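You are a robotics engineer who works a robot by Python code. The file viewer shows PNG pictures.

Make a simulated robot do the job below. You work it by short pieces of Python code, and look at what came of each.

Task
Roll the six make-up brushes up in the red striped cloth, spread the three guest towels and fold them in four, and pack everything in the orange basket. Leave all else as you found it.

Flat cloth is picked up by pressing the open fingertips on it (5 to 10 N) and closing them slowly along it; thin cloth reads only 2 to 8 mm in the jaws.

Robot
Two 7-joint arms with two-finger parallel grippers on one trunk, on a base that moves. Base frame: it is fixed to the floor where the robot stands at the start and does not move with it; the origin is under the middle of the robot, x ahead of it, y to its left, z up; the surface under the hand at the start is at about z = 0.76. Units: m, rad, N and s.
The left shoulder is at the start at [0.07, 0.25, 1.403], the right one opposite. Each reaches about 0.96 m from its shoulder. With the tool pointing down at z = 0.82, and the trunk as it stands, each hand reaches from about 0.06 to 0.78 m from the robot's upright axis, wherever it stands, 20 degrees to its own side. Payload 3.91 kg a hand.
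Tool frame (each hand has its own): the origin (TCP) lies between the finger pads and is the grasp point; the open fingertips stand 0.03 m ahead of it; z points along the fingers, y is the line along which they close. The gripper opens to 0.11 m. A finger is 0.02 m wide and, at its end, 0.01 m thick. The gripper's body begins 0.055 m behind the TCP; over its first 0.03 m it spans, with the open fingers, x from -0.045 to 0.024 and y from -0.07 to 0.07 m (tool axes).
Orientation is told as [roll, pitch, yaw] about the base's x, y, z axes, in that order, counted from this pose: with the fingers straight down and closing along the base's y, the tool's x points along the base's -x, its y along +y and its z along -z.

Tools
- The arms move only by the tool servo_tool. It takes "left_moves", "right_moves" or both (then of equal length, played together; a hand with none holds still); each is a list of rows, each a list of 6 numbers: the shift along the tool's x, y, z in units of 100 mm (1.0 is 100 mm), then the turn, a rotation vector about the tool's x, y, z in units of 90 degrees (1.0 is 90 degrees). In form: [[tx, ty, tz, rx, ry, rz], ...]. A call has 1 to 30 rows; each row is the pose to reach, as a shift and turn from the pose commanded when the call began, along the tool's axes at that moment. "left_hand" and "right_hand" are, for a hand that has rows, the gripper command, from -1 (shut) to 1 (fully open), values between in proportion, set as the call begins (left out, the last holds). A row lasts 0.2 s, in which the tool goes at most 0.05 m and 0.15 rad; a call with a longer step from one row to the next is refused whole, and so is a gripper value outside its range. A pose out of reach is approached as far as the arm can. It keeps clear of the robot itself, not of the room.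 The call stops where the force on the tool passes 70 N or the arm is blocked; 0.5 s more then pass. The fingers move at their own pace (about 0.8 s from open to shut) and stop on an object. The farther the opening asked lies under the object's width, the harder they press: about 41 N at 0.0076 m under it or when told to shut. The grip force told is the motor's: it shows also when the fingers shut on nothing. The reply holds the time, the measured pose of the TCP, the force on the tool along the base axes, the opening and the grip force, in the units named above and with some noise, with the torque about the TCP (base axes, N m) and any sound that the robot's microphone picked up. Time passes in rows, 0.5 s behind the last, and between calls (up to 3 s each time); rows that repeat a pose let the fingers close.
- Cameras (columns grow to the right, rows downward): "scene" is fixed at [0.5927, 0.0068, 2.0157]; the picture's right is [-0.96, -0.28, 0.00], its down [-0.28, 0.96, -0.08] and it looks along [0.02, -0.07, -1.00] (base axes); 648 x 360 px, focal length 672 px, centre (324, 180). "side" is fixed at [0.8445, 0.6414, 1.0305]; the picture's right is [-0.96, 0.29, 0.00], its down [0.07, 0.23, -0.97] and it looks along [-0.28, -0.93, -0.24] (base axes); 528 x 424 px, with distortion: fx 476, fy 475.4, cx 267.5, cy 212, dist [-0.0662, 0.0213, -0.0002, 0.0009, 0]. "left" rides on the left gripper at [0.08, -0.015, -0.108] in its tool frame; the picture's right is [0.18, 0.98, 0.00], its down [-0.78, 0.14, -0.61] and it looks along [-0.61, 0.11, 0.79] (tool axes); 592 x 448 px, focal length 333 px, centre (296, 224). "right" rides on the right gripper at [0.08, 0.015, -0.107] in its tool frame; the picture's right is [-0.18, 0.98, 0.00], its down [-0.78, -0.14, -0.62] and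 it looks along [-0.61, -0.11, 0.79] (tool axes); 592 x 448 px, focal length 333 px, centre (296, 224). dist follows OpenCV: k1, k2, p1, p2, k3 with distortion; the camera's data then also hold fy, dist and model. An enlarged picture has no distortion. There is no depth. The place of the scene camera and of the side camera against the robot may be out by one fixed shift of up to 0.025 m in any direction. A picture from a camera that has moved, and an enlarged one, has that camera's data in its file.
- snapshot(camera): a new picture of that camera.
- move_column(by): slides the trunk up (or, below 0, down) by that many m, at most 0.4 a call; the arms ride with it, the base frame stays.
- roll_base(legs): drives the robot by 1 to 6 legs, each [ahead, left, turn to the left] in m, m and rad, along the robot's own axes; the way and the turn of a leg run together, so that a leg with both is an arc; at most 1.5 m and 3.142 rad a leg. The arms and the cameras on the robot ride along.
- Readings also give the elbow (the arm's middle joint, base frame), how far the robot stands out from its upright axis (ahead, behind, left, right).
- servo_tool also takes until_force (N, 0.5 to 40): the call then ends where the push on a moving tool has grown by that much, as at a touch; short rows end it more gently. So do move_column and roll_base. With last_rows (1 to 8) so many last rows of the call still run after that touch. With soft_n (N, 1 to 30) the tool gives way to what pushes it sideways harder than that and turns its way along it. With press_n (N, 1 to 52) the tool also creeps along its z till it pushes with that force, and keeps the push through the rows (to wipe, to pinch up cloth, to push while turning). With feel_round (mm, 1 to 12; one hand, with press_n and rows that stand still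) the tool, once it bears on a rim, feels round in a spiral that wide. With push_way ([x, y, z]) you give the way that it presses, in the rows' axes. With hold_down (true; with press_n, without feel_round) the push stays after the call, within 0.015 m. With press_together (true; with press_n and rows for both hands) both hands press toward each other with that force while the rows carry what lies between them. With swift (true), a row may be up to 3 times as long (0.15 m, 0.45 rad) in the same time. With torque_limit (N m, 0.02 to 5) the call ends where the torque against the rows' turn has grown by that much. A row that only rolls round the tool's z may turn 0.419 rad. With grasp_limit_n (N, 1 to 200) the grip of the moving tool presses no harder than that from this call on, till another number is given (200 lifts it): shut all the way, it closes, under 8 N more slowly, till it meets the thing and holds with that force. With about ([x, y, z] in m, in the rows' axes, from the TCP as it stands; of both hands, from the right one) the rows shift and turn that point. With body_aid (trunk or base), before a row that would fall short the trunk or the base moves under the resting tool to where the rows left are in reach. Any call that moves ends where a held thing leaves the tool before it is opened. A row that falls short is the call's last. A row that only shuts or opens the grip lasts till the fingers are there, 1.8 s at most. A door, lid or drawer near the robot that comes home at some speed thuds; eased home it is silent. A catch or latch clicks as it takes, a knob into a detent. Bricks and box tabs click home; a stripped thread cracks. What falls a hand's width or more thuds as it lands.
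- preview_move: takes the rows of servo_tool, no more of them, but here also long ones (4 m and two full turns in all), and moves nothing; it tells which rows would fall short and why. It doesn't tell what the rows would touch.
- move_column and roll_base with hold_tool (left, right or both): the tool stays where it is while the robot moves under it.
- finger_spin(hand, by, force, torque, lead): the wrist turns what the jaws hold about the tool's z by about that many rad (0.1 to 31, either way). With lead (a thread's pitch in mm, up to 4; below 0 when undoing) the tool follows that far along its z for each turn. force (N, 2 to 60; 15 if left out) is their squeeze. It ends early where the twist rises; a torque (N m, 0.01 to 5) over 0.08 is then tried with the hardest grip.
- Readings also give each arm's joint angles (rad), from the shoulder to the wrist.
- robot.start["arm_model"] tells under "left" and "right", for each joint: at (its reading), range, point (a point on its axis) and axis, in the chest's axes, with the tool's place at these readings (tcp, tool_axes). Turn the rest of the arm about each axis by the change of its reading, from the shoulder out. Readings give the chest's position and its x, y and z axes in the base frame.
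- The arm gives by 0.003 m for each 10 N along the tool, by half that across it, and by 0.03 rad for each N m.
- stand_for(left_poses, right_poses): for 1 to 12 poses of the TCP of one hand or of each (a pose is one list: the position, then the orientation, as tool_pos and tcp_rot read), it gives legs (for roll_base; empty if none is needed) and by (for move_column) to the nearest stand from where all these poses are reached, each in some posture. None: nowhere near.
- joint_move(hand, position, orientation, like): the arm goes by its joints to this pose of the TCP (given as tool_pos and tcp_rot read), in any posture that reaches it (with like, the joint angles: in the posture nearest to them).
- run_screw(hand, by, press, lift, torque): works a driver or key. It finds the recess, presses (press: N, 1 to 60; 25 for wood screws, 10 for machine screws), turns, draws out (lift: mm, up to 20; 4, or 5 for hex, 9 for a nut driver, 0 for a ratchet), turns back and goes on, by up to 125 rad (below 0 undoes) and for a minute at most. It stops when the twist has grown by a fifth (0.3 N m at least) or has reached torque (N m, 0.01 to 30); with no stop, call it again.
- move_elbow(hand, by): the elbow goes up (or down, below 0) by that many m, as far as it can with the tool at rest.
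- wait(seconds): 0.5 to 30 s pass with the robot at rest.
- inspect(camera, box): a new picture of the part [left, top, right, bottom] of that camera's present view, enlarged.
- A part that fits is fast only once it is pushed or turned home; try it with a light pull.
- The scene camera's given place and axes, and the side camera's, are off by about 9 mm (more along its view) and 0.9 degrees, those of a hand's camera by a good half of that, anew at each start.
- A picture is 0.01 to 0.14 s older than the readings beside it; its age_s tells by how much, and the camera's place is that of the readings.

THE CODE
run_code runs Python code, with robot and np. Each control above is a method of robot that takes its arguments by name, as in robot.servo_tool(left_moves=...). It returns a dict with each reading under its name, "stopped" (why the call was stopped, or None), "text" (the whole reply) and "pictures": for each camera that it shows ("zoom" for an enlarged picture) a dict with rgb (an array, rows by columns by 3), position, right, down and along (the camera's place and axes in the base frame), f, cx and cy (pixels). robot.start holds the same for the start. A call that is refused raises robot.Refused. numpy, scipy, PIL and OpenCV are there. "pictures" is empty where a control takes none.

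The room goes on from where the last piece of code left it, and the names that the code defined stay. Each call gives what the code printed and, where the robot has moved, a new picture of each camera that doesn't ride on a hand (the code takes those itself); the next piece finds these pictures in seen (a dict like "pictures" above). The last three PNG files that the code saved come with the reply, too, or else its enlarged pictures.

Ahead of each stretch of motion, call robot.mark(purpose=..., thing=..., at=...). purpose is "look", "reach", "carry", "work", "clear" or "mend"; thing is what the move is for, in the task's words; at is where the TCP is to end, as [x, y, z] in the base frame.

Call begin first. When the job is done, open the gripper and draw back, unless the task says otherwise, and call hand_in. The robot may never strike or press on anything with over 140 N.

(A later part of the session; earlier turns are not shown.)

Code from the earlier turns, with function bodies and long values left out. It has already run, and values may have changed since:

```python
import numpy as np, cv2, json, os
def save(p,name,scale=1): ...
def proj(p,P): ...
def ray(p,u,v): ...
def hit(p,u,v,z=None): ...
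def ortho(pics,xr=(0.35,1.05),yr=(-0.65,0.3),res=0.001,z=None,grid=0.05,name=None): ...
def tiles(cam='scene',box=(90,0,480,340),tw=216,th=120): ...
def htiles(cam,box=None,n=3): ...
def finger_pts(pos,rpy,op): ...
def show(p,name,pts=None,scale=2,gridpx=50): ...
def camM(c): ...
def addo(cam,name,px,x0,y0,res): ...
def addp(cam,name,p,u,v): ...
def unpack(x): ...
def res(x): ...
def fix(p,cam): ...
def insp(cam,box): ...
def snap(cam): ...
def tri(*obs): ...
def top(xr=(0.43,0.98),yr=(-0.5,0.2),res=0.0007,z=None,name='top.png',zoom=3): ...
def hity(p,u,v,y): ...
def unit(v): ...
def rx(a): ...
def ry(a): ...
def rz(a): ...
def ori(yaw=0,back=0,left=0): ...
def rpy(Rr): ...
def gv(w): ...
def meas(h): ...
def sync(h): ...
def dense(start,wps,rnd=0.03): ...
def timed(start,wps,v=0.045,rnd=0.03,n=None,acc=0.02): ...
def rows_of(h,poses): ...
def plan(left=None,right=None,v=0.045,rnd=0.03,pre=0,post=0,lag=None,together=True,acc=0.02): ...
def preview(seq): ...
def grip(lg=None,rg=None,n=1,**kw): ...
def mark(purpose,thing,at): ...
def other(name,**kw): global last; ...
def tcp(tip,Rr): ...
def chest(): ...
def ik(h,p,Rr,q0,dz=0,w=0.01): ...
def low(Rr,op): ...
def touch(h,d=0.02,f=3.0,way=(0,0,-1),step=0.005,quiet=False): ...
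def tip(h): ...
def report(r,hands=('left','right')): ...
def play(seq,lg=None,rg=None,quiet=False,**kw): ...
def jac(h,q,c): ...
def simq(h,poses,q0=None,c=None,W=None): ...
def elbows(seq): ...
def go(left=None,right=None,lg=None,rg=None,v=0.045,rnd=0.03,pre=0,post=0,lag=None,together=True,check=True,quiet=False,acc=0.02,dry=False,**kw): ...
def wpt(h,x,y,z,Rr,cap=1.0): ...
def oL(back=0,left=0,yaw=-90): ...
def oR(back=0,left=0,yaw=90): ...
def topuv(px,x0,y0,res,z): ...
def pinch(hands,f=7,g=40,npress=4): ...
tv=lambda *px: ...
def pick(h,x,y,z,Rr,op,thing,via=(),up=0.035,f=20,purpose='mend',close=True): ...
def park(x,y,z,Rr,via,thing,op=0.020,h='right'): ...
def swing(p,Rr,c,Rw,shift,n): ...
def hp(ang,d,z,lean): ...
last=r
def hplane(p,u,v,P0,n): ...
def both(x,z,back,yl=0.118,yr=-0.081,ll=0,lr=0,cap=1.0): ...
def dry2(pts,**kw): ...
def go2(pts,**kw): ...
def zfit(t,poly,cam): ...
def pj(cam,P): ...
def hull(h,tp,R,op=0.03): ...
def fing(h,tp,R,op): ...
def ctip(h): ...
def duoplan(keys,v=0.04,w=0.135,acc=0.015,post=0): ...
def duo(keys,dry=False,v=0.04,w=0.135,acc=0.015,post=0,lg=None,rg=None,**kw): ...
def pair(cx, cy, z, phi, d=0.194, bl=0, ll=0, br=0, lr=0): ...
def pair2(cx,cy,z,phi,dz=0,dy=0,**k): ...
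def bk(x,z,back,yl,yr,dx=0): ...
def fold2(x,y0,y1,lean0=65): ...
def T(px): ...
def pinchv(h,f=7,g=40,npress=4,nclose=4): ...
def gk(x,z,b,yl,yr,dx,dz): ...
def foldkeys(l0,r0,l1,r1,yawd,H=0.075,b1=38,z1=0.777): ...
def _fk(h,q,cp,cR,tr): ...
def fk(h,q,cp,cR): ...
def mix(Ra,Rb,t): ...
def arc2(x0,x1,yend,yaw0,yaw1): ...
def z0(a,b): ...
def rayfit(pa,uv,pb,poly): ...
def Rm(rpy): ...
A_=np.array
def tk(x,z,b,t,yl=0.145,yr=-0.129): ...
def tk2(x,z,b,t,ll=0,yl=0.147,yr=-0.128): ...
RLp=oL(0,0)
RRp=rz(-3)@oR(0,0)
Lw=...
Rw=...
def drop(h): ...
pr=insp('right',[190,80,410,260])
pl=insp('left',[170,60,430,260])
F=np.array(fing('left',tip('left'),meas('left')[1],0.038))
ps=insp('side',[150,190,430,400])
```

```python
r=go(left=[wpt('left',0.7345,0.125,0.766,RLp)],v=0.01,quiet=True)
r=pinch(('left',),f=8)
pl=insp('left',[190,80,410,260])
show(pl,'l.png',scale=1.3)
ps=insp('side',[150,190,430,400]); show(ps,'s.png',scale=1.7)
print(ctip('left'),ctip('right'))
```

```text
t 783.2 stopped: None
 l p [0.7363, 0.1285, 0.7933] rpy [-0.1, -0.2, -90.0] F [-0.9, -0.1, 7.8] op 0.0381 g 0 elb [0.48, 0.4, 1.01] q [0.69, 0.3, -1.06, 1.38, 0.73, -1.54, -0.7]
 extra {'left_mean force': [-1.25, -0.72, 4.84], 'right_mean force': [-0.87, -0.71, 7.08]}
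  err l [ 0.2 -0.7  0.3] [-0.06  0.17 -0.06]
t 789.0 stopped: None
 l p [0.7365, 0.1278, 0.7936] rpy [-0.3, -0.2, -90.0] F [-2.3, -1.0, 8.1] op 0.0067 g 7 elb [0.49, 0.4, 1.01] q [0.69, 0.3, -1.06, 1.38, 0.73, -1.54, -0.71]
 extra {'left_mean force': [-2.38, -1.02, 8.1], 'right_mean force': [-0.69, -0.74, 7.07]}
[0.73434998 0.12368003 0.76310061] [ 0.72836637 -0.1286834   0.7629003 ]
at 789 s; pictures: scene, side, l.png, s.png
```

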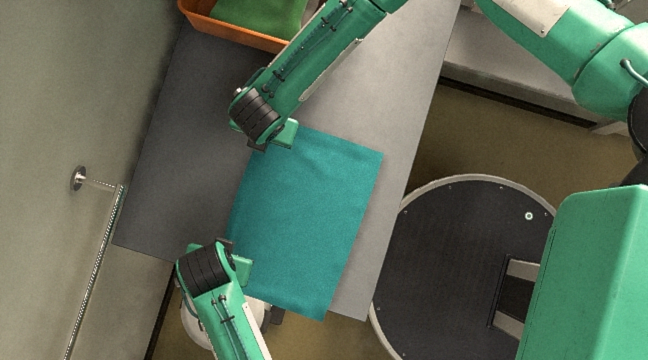

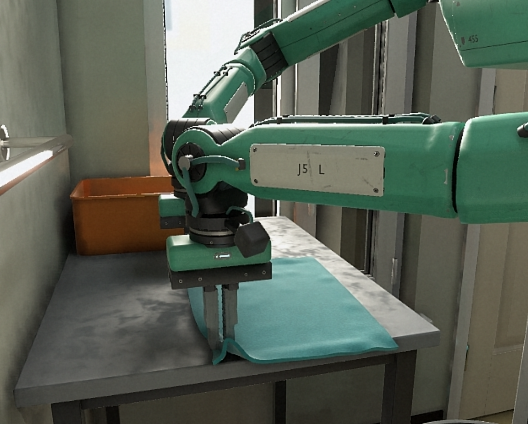

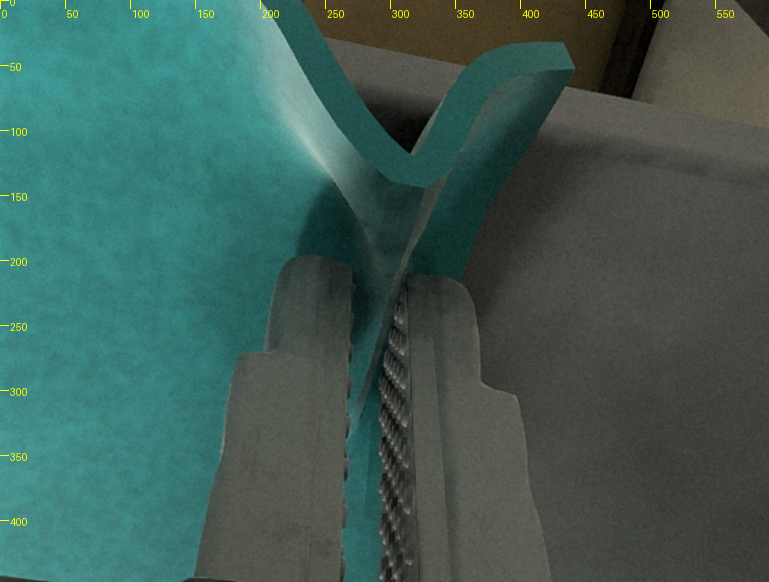

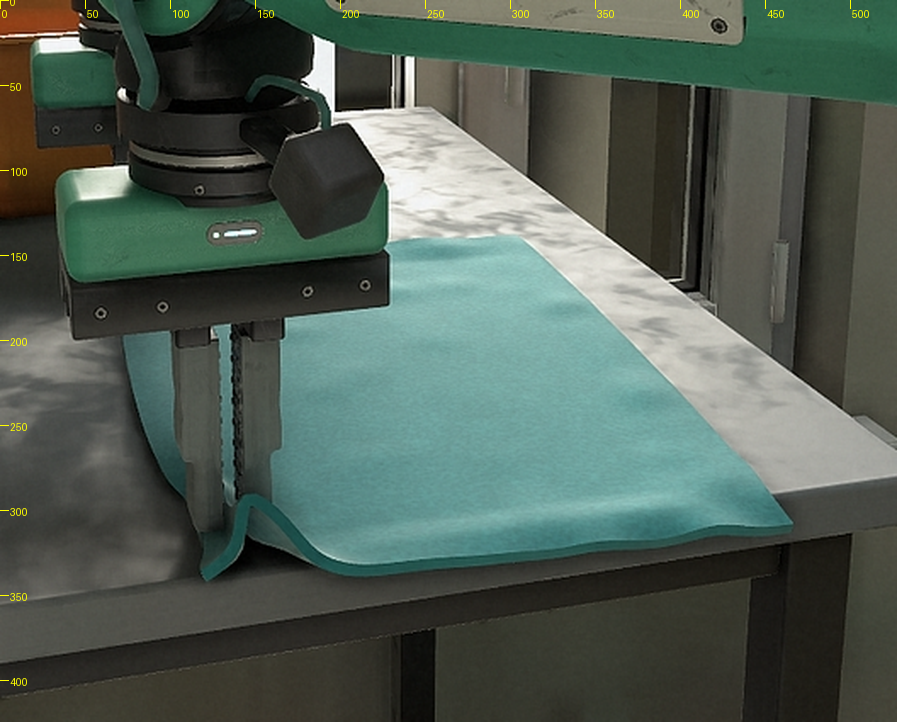

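```python
r=grip(lg=0,n=2,grasp_limit_n=40)
pl=insp('left',[190,80,410,260]); show(pl,'l.png',scale=1.3)
top((0.45,0.82),(-0.22,0.22),0.0005,0.763,'t.png')
pr=snap('right'); show(pr,'r.png',scale=1.5)
```

```text
err l [0. 0. 0.] [0. 0. 0.]
t 789.5 stopped: None
 l p [0.7365, 0.1278, 0.7936] rpy [-0.3, -0.2, -90.0] F [-2.3, -1.1, 8.1] op 0.0067 g 7 elb [0.49, 0.4, 1.01] q [0.69, 0.3, -1.06, 1.38, 0.73, -1.54, -0.71]
 extra {'left_mean force': [-2.36, -1.05, 8.1], 'right_mean force': [-0.66, -0.75, 7.04]}
at 790 s; pictures: scene, side, l.png, t.png, r.png
```

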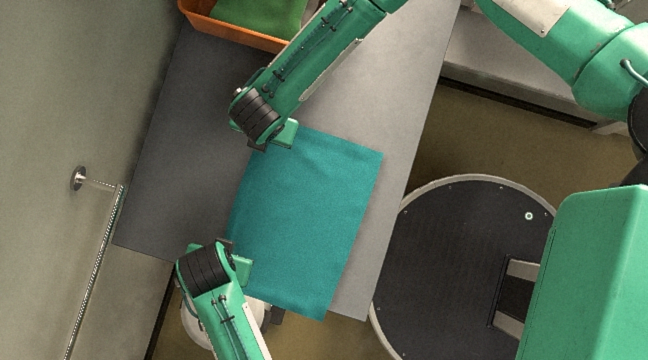

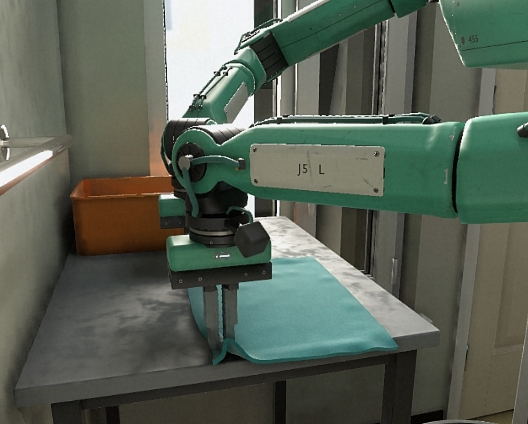

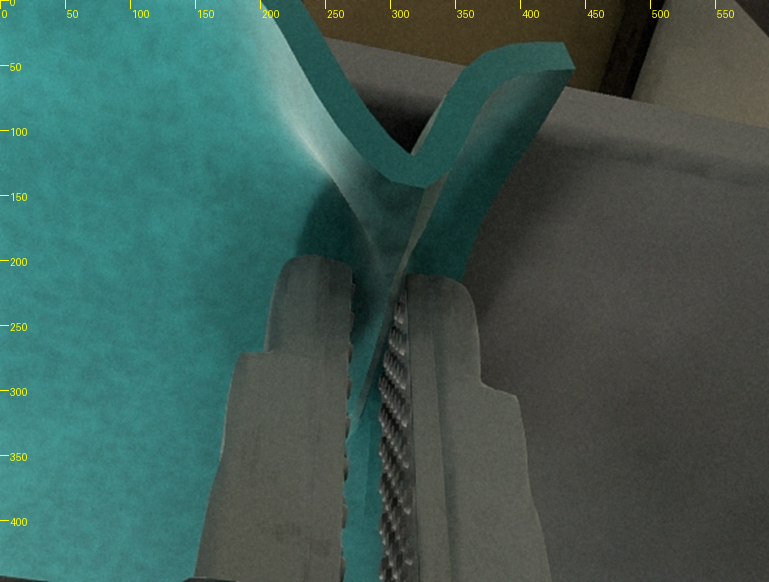

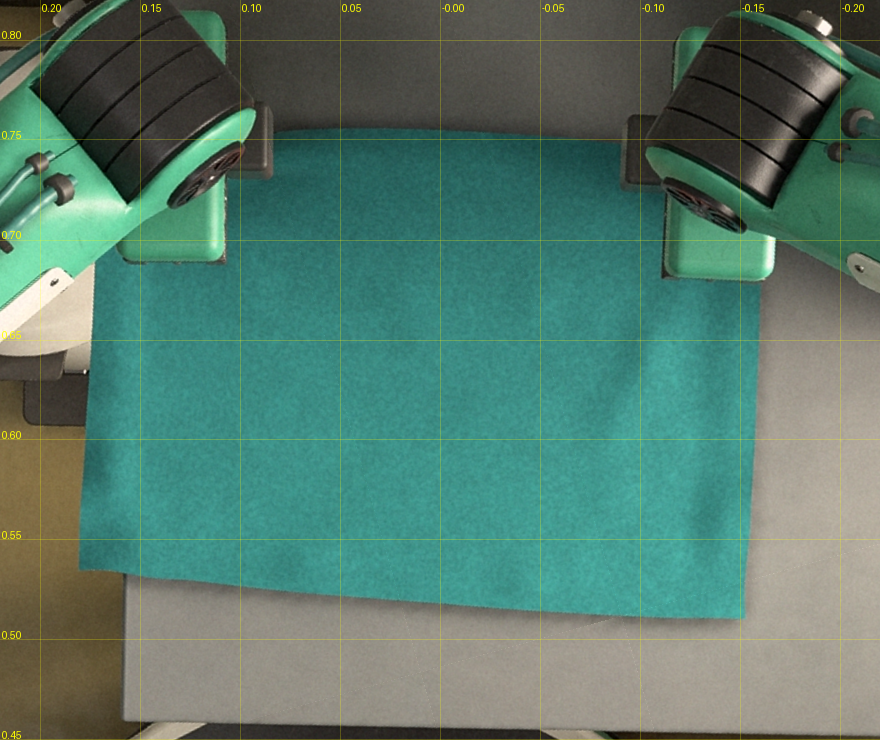

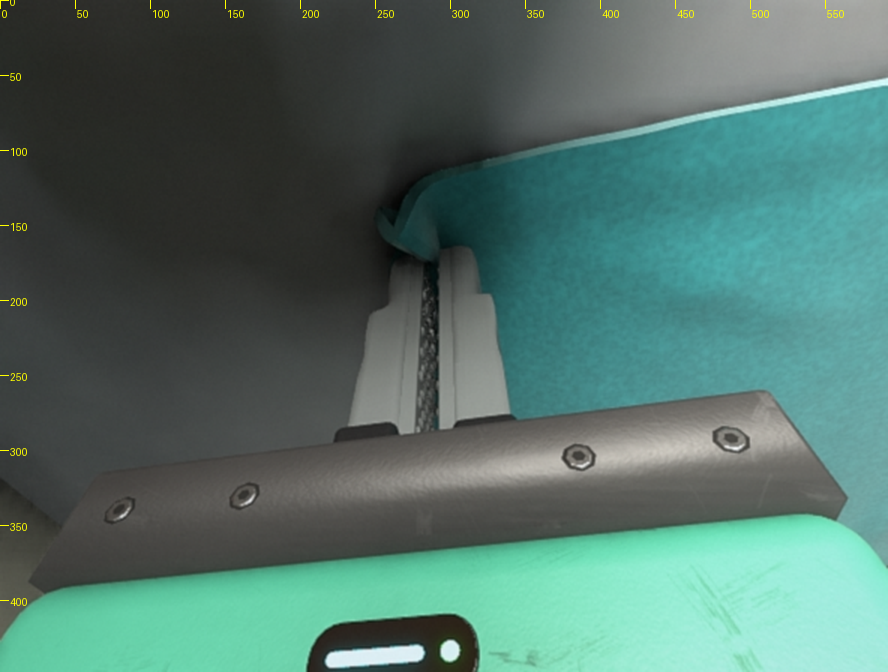

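```python
print(last['text'][:900])
r=grip(lg=0,n=3,grasp_limit_n=200)
pl=insp('left',[190,80,410,260]); show(pl,'l.png',scale=1.3)
print(last['right_opening'],last['right_finger_force'])
```

```text
t: 789.5
left_tool_pos: [0.7365, 0.1278, 0.7936]
left_tcp_rot: [-0.005, -0.004, -1.571]
left_contact_force: [-2.3, -1.1, 8.1]
left_mean force: [-2.36, -1.05, 8.1]
left_torque: [0.11, -0.02, 0.01]
left_opening: 0.0067
left_finger_force: 6.9
left_joint angles: [0.689, 0.3, -1.056, 1.381, 0.733, -1.541, -0.707]
left_elbow: [0.4851, 0.4009, 1.01]
right_tool_pos: [0.7274, -0.1298, 0.7929]
right_tcp_rot: [-0.002, -0.005, 1.517]
right_contact_force: [-0.7, -1.0, 7.1]
right_mean force: [-0.66, -0.75, 7.04]
right_torque: [0.06, -0.01, -0.01]
right_opening: 0.0034
right_finger_force: 40.9
right_joint angles: [1.086, 0.592, -1.702, 1.499, 1.166, -1.152, -0.496]
right_elbow: [0.533, -0.4071, 1.14]
left joints allow a turn about the tool's z of: [2.443, -3.491]
trunk travel left (down, up): [-0.738, 0.202]
robot x, y, heading: [0.1596, 0.0501, -0.001]
stands out: [0.63, 0.29, 0.44, 0.53]
chest positi
  err l [0. 0. 0.] [0. 0. 0.]
t 790.2 stopped: None
 l p [0.7365, 0.1278, 0.7936] rpy [-0.3, -0.2, -90.0] F [-2.4, -1.1, 8.2] op 0.0067 g 7 elb [0.49, 0.4, 1.01] q [0.69, 0.3, -1.06, 1.38, 0.73, -1.54, -0.71]
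 extra {'left_mean force': [-2.35, -1.08, 8.08], 'right_mean force': [-0.73, -0.78, 7.04]}
0.0034 40.9
at 790 s; pictures: scene, side, l.png
```

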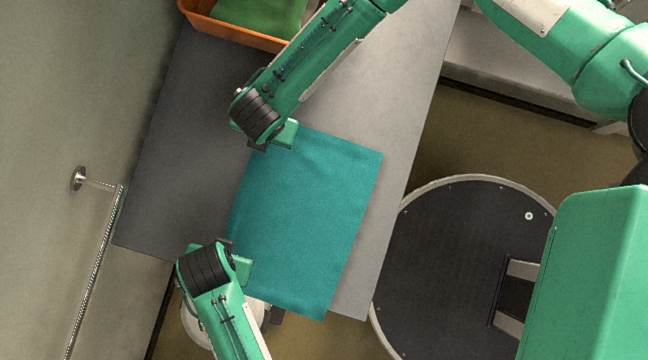

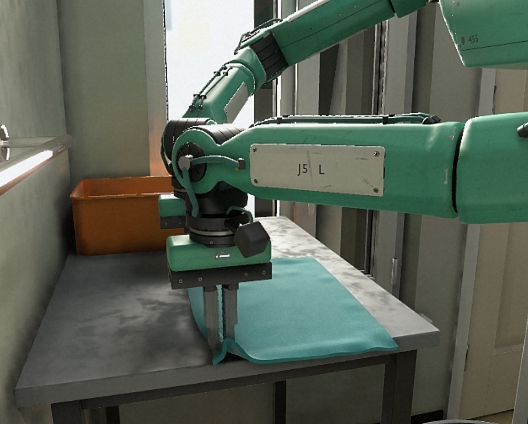

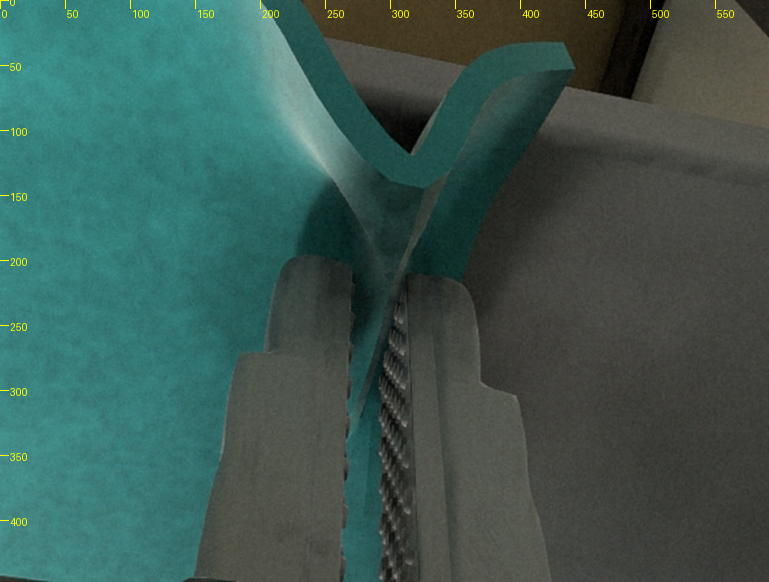

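```python
r=grip(lg=0.0105,n=1)
r=grip(lg=0,n=2,grasp_limit_n=200)
pl=insp('left',[190,80,410,260]); show(pl,'l.png',scale=1.3)
print(last['right_opening'],last['right_finger_force'])
```

```text
err l [ 0.7 -0.6  1.1] [0. 0. 0.]
t 791.9 stopped: None
 l p [0.7372, 0.1272, 0.7947] rpy [-0.3, -0.2, -90.0] F [-0.3, -0.5, 1.2] op 0.0104 g 1 elb [0.49, 0.4, 1.01] q [0.69, 0.3, -1.06, 1.38, 0.73, -1.55, -0.7]
 extra {'left_mean force': [-0.91, -1.06, 1.28], 'right_mean force': [-1.29, -0.91, 7.56]}
  err l [-0.3  0.2  0. ] [-0.11  0.    0.  ]
t 793.0 stopped: None
 l p [0.7369, 0.1274, 0.7947] rpy [-0.3, -0.3, -90.0] F [0.0, -1.8, 1.7] op 0.0039 g 41 elb [0.48, 0.4, 1.01] q [0.69, 0.3, -1.05, 1.38, 0.74, -1.54, -0.7]
 extra {'left_mean force': [-0.52, -1.57, 1.49], 'right_mean force': [-1.23, -0.67, 7.46]}
0.0034 41.3
at 793 s; pictures: scene, side, l.png
```

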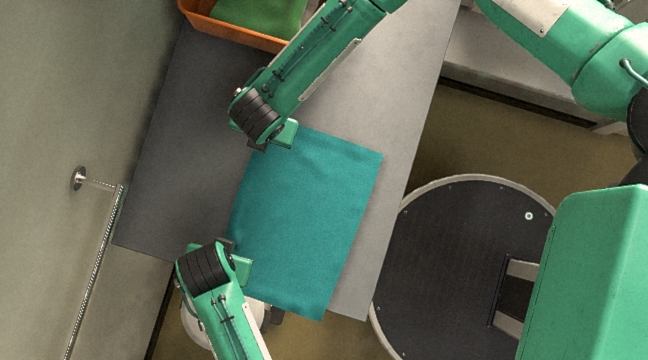

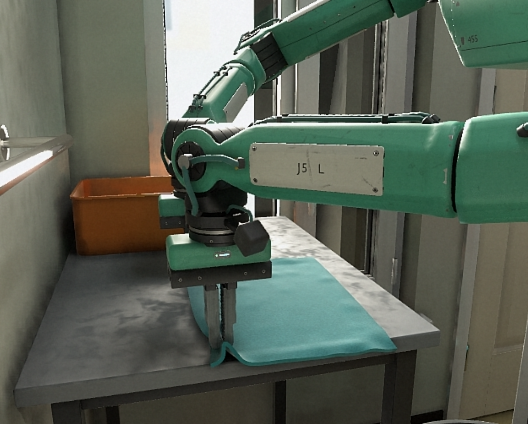

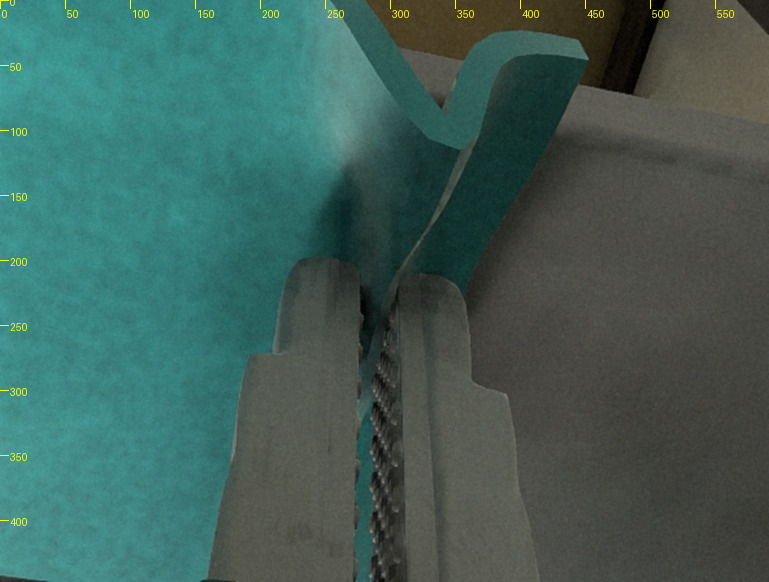

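```python
top((0.45,0.82),(-0.22,0.22),0.0005,0.763,'t.png')
l0,r0=ctip('left'),ctip('right'); print(l0,r0)
u=A_([np.cos(np.radians(3.5)),-np.sin(np.radians(3.5)),0])
nl=A_([0.532,0.135,0]); nr=A_([0.5115,-0.118,0])
l1=nl+0.045*u; r1=nr+0.029*u
try:
    K=foldkeys(l0,r0,l1,r1,-3.5)
except Exception as e:
    print(e); K=foldkeys(l0[:2],r0[:2],l1[:2],r1[:2],-3.5)
for k in K: print(np.round(k[0],4),np.round(k[2],4),np.round(k[1][:,2],2),np.round(k[1][:,1],2),np.round(k[3][:,1],2))
```

```text
[0.73474998 0.12328003 0.76420061] [ 0.72836637 -0.1286834   0.7629003 ]
[0.7269 0.1237 0.79  ] [ 0.719  -0.1282  0.79  ] [ 0.  0. -1.] [ 1.   -0.06  0.  ] [-1.    0.06  0.  ]
[0.6953 0.1255 0.828 ] [ 0.6814 -0.1265  0.828 ] [ 0.1  -0.01 -0.99] [ 0.99 -0.06  0.1 ] [-0.99  0.06 -0.1 ]
[0.6511 0.128  0.84  ] [ 0.6288 -0.124   0.84  ] [ 0.28 -0.02 -0.96] [ 0.96 -0.06  0.28] [-0.96  0.06 -0.28]
[0.6101 0.1304 0.822 ] [ 0.5799 -0.1216  0.822 ] [ 0.44 -0.03 -0.9 ] [ 0.9  -0.05  0.44] [-0.9   0.05 -0.44]
[0.5848 0.1318 0.795 ] [ 0.5498 -0.1202  0.795 ] [ 0.56 -0.03 -0.83] [ 0.83 -0.05  0.56] [-0.83  0.05 -0.56]
[0.5769 0.1323 0.777 ] [ 0.5404 -0.1198  0.777 ] [ 0.61 -0.04 -0.79] [ 0.79 -0.05  0.62] [-0.79  0.05 -0.62]
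at 793 s; pictures: t.png
```

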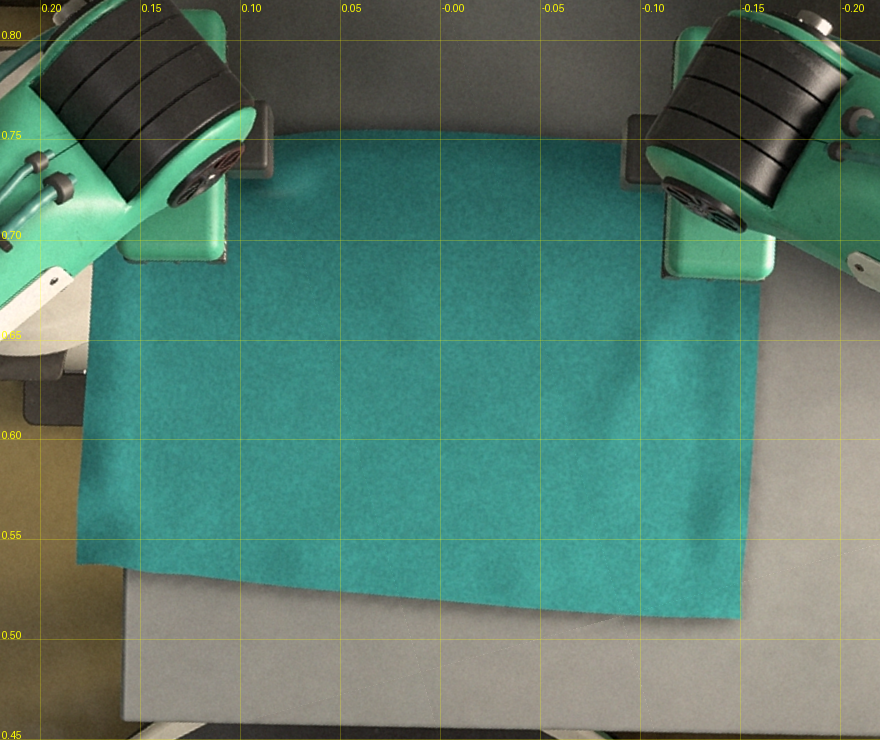

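```python
nl=A_([0.534,0.136,0]); nr=A_([0.5115,-0.116,0])
u=A_([np.cos(np.radians(4)),-np.sin(np.radians(4)),0])
l1=nl+0.046*u; r1=nr+0.029*u
K=foldkeys(l0,r0,l1,r1,-4)
K=[(np.r_[k[0][:2],z],k[1],k[2],k[3]) for k,z in zip(K,(0.79,0.821,0.831,0.817,0.794,0.779))]
r=duo(K,dry=True,v=0.028)
mark('work','teal guest towel',[0.522,-0.117,0.80])
r=duo(K,v=0.028)
top((0.45,0.75),(-0.22,0.22),0.0005,0.77,'t.png')
ps=insp('side',[190,210,430,400]); show(ps,'s.png',scale=1.7)
pr=snap('right'); show(pr,'r.png',scale=1.5)
```

```text
11 every row is in reach dist 0.252 0.2539
left {'ymin': np.float64(0.404), 'ymax': np.float64(0.503), 'zmin': np.float64(0.979), 'end': array([0.35, 0.5 , 0.98]), 'q': array([ 0.34,  0.58, -1.32,  2.04, -0.18, -1.36, -0.24]), 'margin': array([1.49, 0.71, 1.24, 0.45, 2.11, 0.39, 2.27])}
right {'ymin': np.float64(-0.469), 'ymax': np.float64(-0.41), 'zmin': np.float64(1.08), 'end': array([ 0.45, -0.45,  1.08]), 'q': array([ 0.79,  0.73, -1.96,  2.15, -0.12, -1.46,  0.36]), 'margin': array([1.83, 1.  , 0.61, 0.31, 1.69, 0.55, 2.52])}
  err l [-1.4  1.1 -4.5] [ 0.23 -0.   -0.14]
  err r [-0.4 -0.4 -1.8] [-0.01 -0.1   0.  ]
t 795.9 stopped: None
 l p [0.5621, 0.1392, 0.7986] rpy [38.0, 0.2, -94.1] F [-1.3, -3.1, 0.8] op 0.0039 g 41 elb [0.34, 0.5, 0.98] q [0.32, 0.58, -1.32, 2.04, -0.19, -1.36, -0.24]
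 r p [0.5206, -0.1181, 0.7988] rpy [-38.1, 0.0, 86.0] F [0.6, 2.6, -0.5] op 0.0031 g 41 elb [0.44, -0.45, 1.08] q [0.78, 0.74, -1.96, 2.15, -0.13, -1.46, 0.36]
at 796 s; pictures: scene, side, t.png, s.png, r.png
```

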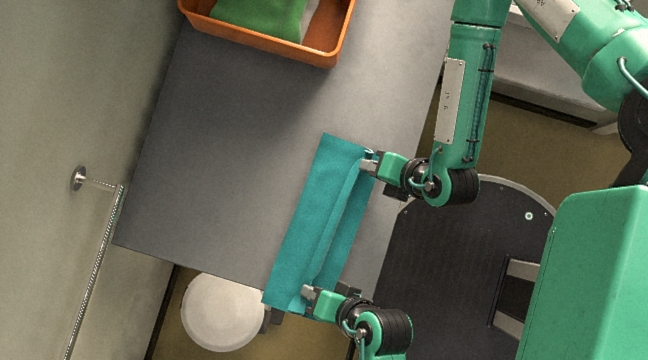

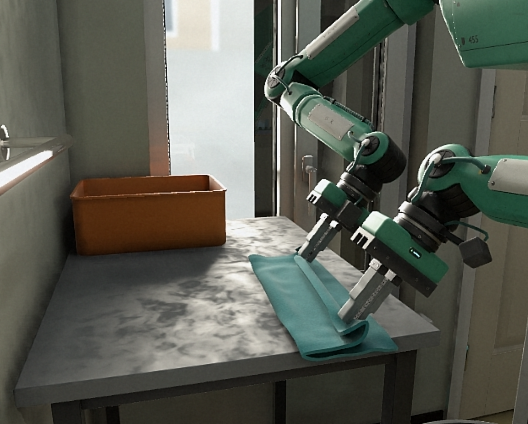

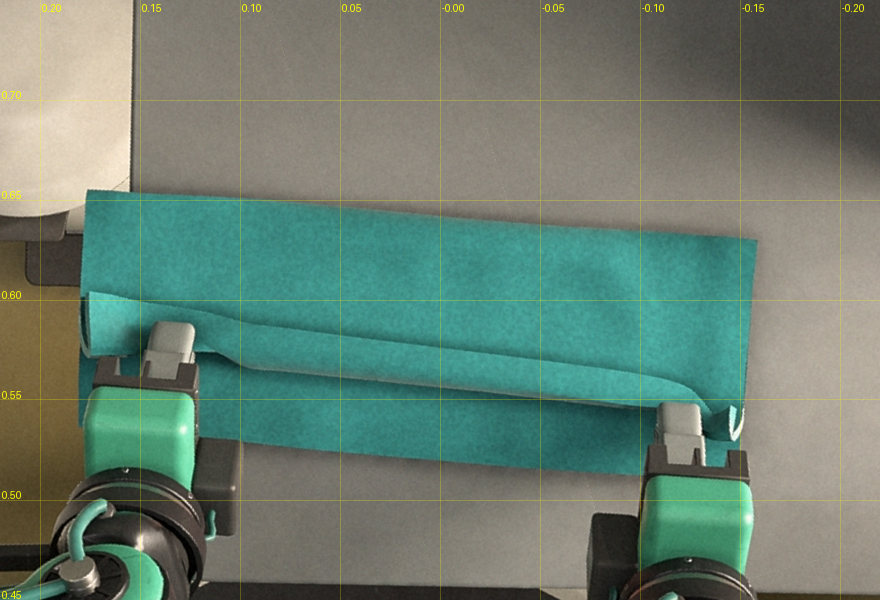

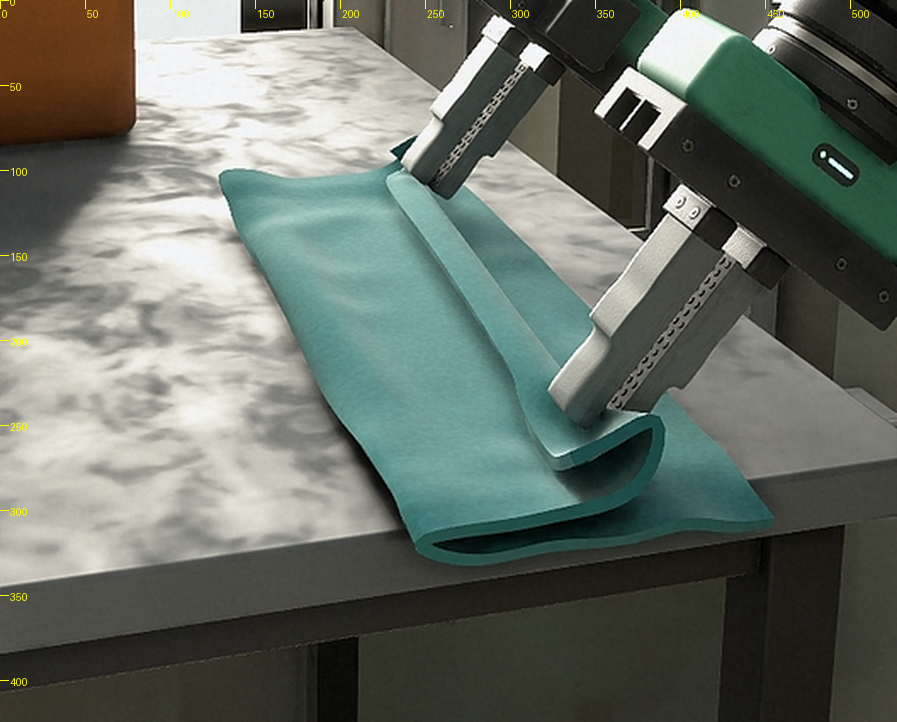

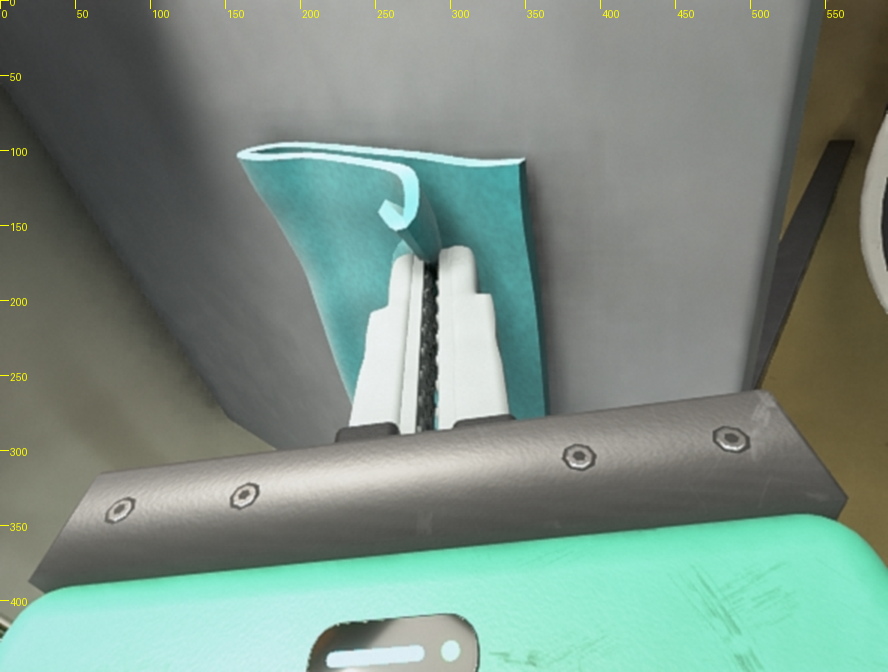

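```python
def tkey(dl,dr,zl,zr,b=38):
    return (nl+dl*u+A_([0,0,zl]),rz(-4)@oL(b,0),nr+dr*u+A_([0,0,zr]),rz(-4)@oR(b,0))
mark('clear','teal guest towel',[0.475,-0.114,0.83])
r=duo([tkey(0.044,0.028,0.783,0.780),tkey(0.025,0.014,0.783,0.781),tkey(0.003,-0.004,0.787,0.787),tkey(-0.018,-0.018,0.802,0.802)],v=0.012,lg=0.016,rg=0.016)
top((0.45,0.75),(-0.22,0.22),0.0005,0.77,'t.png')
ps=insp('side',[190,210,430,400]); show(ps,'s.png',scale=1.7)
```

```text
err l [-0.9  1.9 -5. ] [ 0.17  0.   -0.19]
  err r [ 0.1 -1.  -0.4] [0.12 0.   0.12]
t 797.7 stopped: None
 l p [0.4987, 0.1444, 0.8211] rpy [38.0, 0.2, -94.2] F [-0.6, -0.8, 0.1] op 0.0157 g 0 elb [0.31, 0.52, 0.98] q [0.23, 0.62, -1.36, 2.18, -0.3, -1.46, -0.21]
 r p [0.4742, -0.1155, 0.8252] rpy [-38.0, -0.1, 86.1] F [-0.2, 0.3, -1.3] op 0.0162 g 0 elb [0.43, -0.46, 1.07] q [0.74, 0.74, -2.0, 2.27, -0.19, -1.59, 0.38]
at 798 s; pictures: scene, side, t.png, s.png
```

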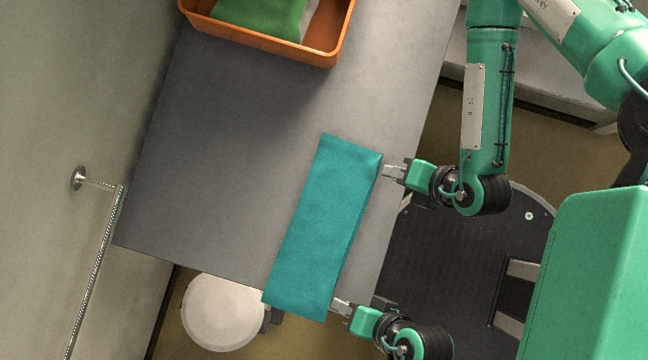

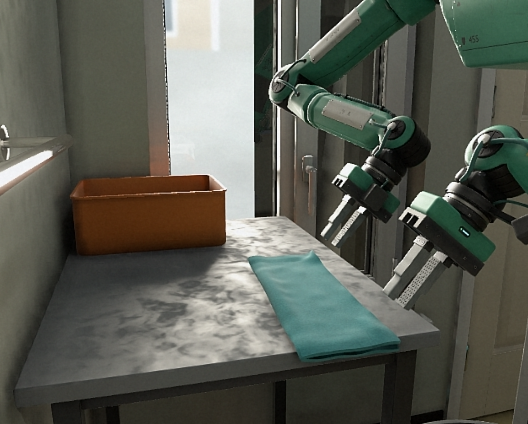

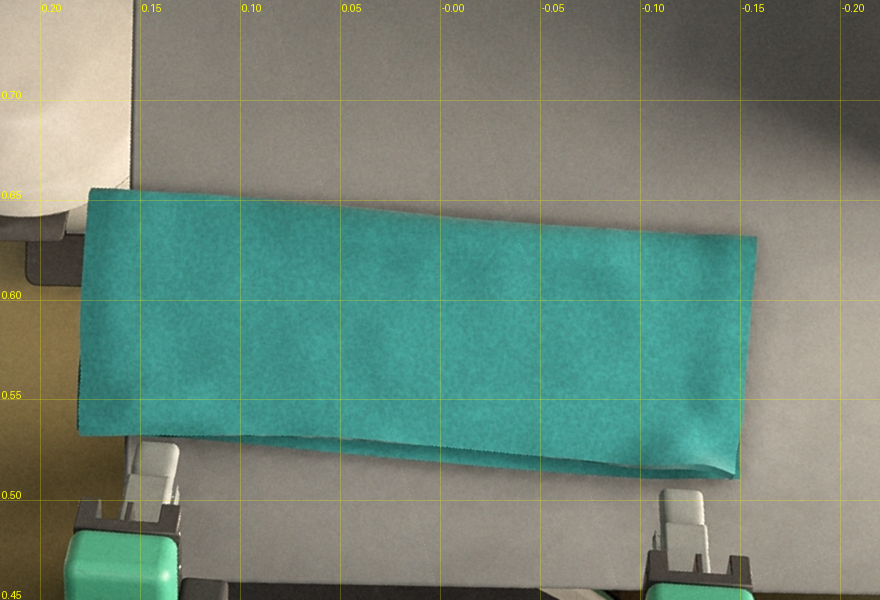

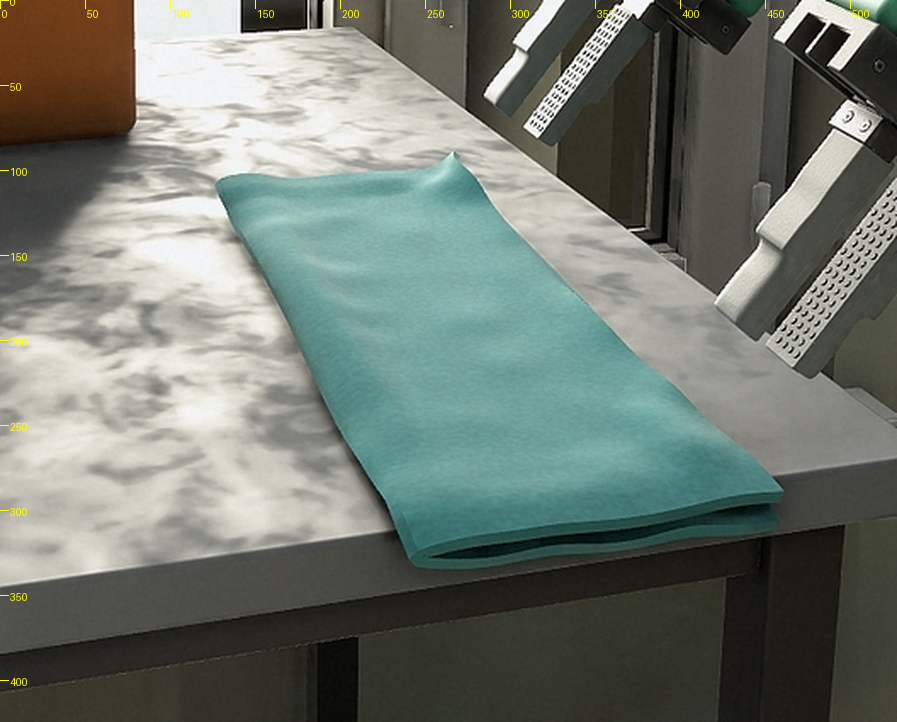

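```python
RF=rz(-3)@ori(0,0,65); R0l=rz(-4)@oL(38,0)
L=[wpt('left',0.515,0.19,0.835,mix(R0l,RF,0.3)),wpt('left',0.57,0.235,0.815,mix(R0l,RF,0.8)),wpt('left',0.596,0.21,0.788,RF),wpt('left',0.5945,0.189,0.764,RF)]
Re=ori(10,5,16)
Rr=[wpt('right',0.53,-0.14,0.86,mix(rz(-4)@oR(38,0),Re,0.3)),wpt('right',0.65,-0.21,0.925,mix(rz(-4)@oR(38,0),Re,0.75)),wpt('right',0.75,-0.28,0.925,Re)]
A=arc2(0.593,0.5725,-0.1535,-3,-4.5)
r=go(left=L+[wpt('left',0.593,0.162,0.764,RF)]+A,right=Rr,dry=True,together=False,v=0.05)
r=go(left=L,right=Rr,dry=True)
```

```text
29 every row is in reach {'left': {'ymin': np.float64(0.193), 'ymax': np.float64(0.608), 'zmin': np.float64(0.978), 'end': array([0.49, 0.19, 1.02]), 'q': array([ 0.75, -0.22, -1.45,  1.22,  0.67, -1.72,  1.32]), 'margin': array([1.3 , 0.18, 1.12, 0.23, 0.98, 0.26, 1.67])}, 'right': {'ymin': np.float64(-0.491), 'ymax': np.float64(-0.458), 'zmin': np.float64(1.074), 'end': array([ 0.47, -0.48,  1.15]), 'q': array([ 0.98,  0.83, -1.21,  1.74,  0.93, -1.69,  0.64]), 'margin': array([1.9 , 1.15, 0.6 , 0.17, 1.94, 0.26, 2.32])}}
19 every row is in reach {'left': {'ymin': np.float64(0.52), 'ymax': np.float64(0.608), 'zmin': np.float64(0.978), 'end': array([0.29, 0.54, 0.99]), 'q': array([ 0.15,  0.67, -0.66,  1.5 ,  1.89, -1.07, -0.14]), 'margin': array([1.3 , 1.03, 1.23, 0.23, 0.96, 0.56, 2.8 ])}, 'right': {'ymin': np.float64(-0.491), 'ymax': np.float64(-0.457), 'zmin': np.float64(1.073), 'end': array([ 0.47, -0.48,  1.15]), 'q': array([ 0.98,  0.83, -1.21,  1.74,  0.93, -1.69,  0.64]), 'margin': array([1.9 , 1.15, 0.59, 0.17, 1.94, 0.26, 2.32])}}
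at 798 s; pictures: scene, side
```

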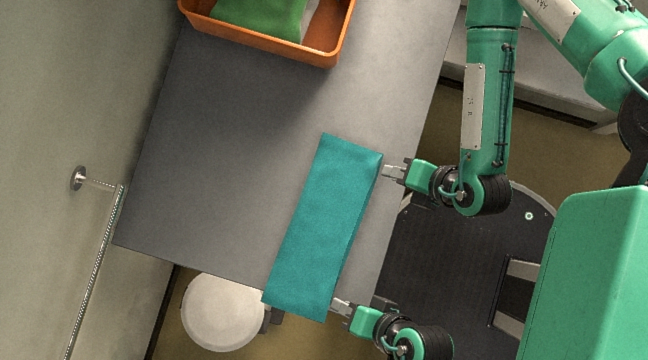

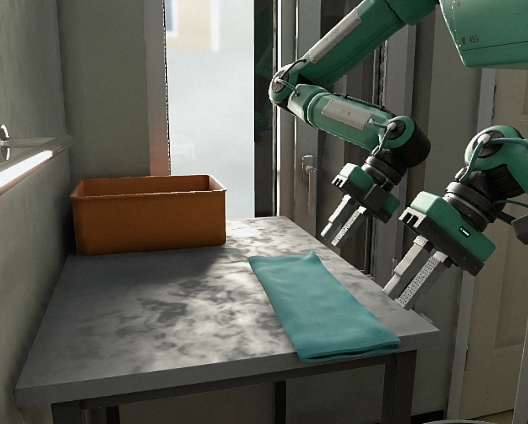

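```python
mark('reach','teal guest towel',[0.596,0.216,0.777])
r=go(left=L,right=Rr,lg=0.046,rg=0.042)
top((0.45,0.75),(-0.22,0.30),0.0006,0.77,'t.png')
p=snap('left'); show(p,'l.png',scale=1.5)
p=snap('right'); show(p,'r.png',scale=1.5)
print(ctip('left'),tip('left'))
```

```text
err l [ 0.4 -0.1  0.3] [ 0.08 -0.06 -0.38]
  err r [ 0.8  1.4 -0. ] [-0.09  0.25  0.12]
t 802.0 stopped: None
 l p [0.5983, 0.2201, 0.7775] rpy [-64.9, -0.1, -3.4] F [0.0, -1.2, 0.0] op 0.0459 g 0 elb [0.29, 0.54, 0.99] q [0.15, 0.68, -0.67, 1.51, 1.9, -1.06, -0.14]
 r p [0.7472, -0.2714, 0.9537] rpy [-16.7, -1.7, 11.1] F [0.3, 0.4, -0.5] op 0.0420 g 0 elb [0.47, -0.48, 1.15] q [0.96, 0.83, -1.18, 1.75, 0.91, -1.72, 0.64]
[0.59487703 0.18894803 0.76432145] [0.59671056 0.19297588 0.76478167]
at 802 s; pictures: scene, side, t.png, l.png, r.png
```

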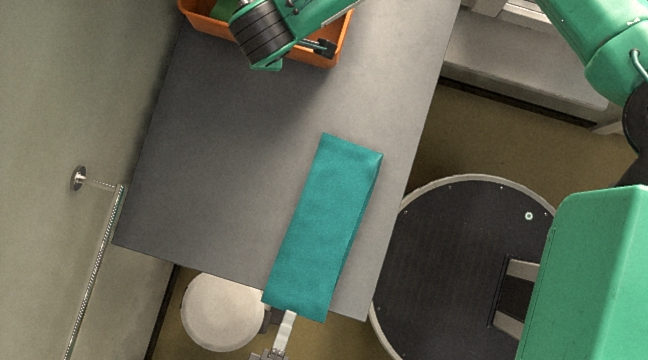

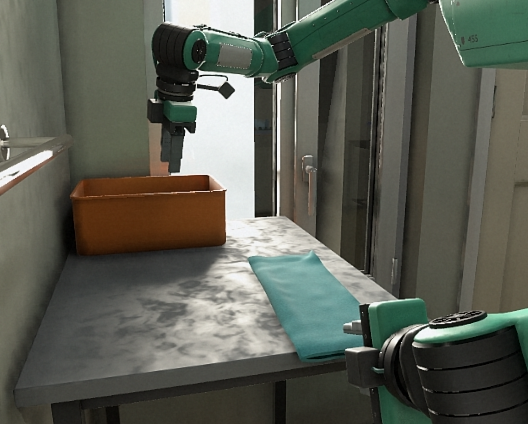

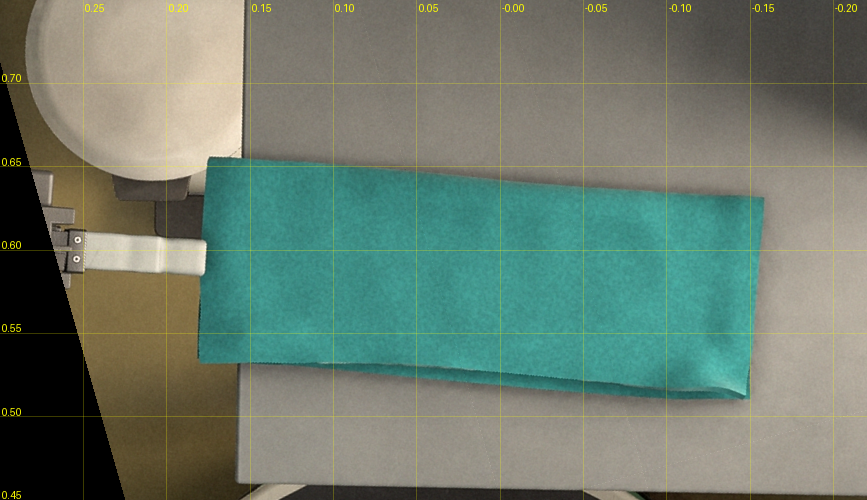

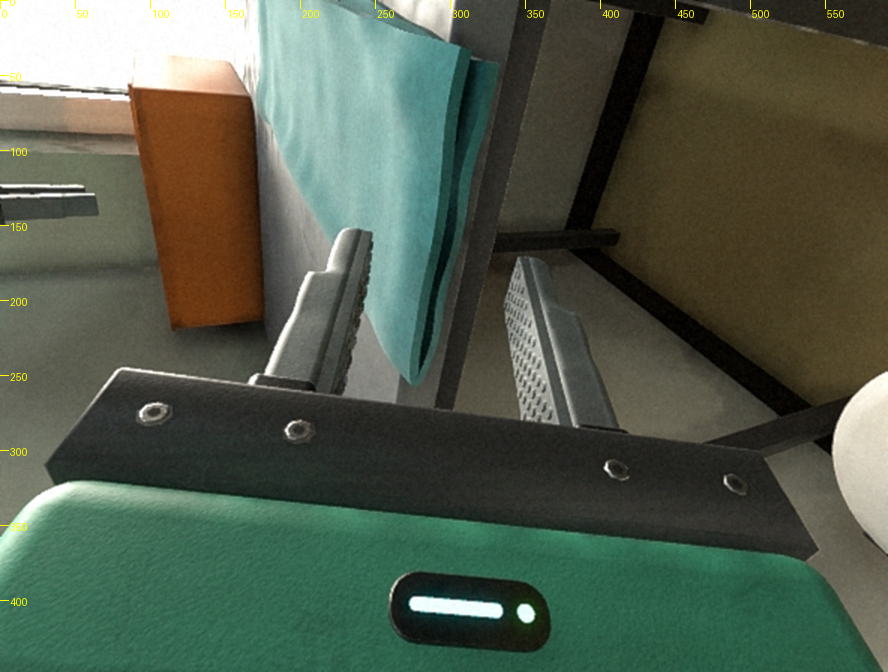

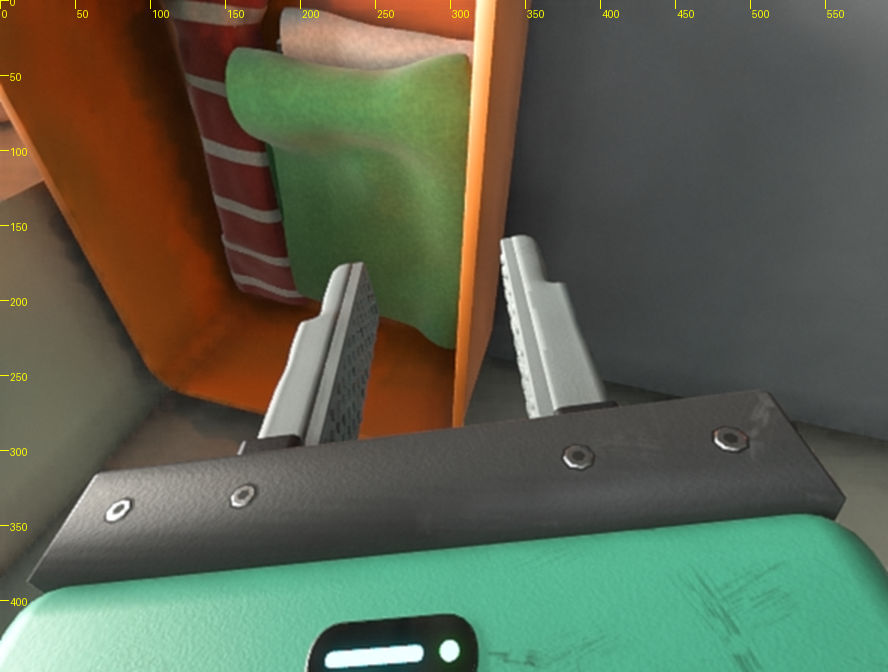

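```python
mark('reach','teal guest towel',[0.595,0.189,0.779])
r=go(left=[wpt('left',0.593,0.162,0.764,RF)],v=0.015,quiet=True)
r=go(left=[wpt('left',0.593,0.162,0.767,RF)],lg=0,grasp_limit_n=30,post=4)
p=snap('left'); show(p,'l.png',scale=1.5)
top((0.45,0.75),(-0.22,0.30),0.0006,0.77,'t.png')
```

```text
err l [-0.2  0.  -0.5] [ 0.42 -0.2  -0.38]
t 804.4 stopped: None
 l p [0.5962, 0.1932, 0.7797] rpy [-64.6, -0.2, -3.4] F [0.1, -1.7, 0.4] op 0.0048 g 36 elb [0.3, 0.54, 0.99] q [0.16, 0.66, -0.71, 1.54, 1.86, -1.01, -0.09]
 extra {'left_mean force': [-0.01, -1.45, 0.16], 'right_mean force': [0.19, 0.49, -0.66]}
at 805 s; pictures: scene, side, l.png, t.png
```

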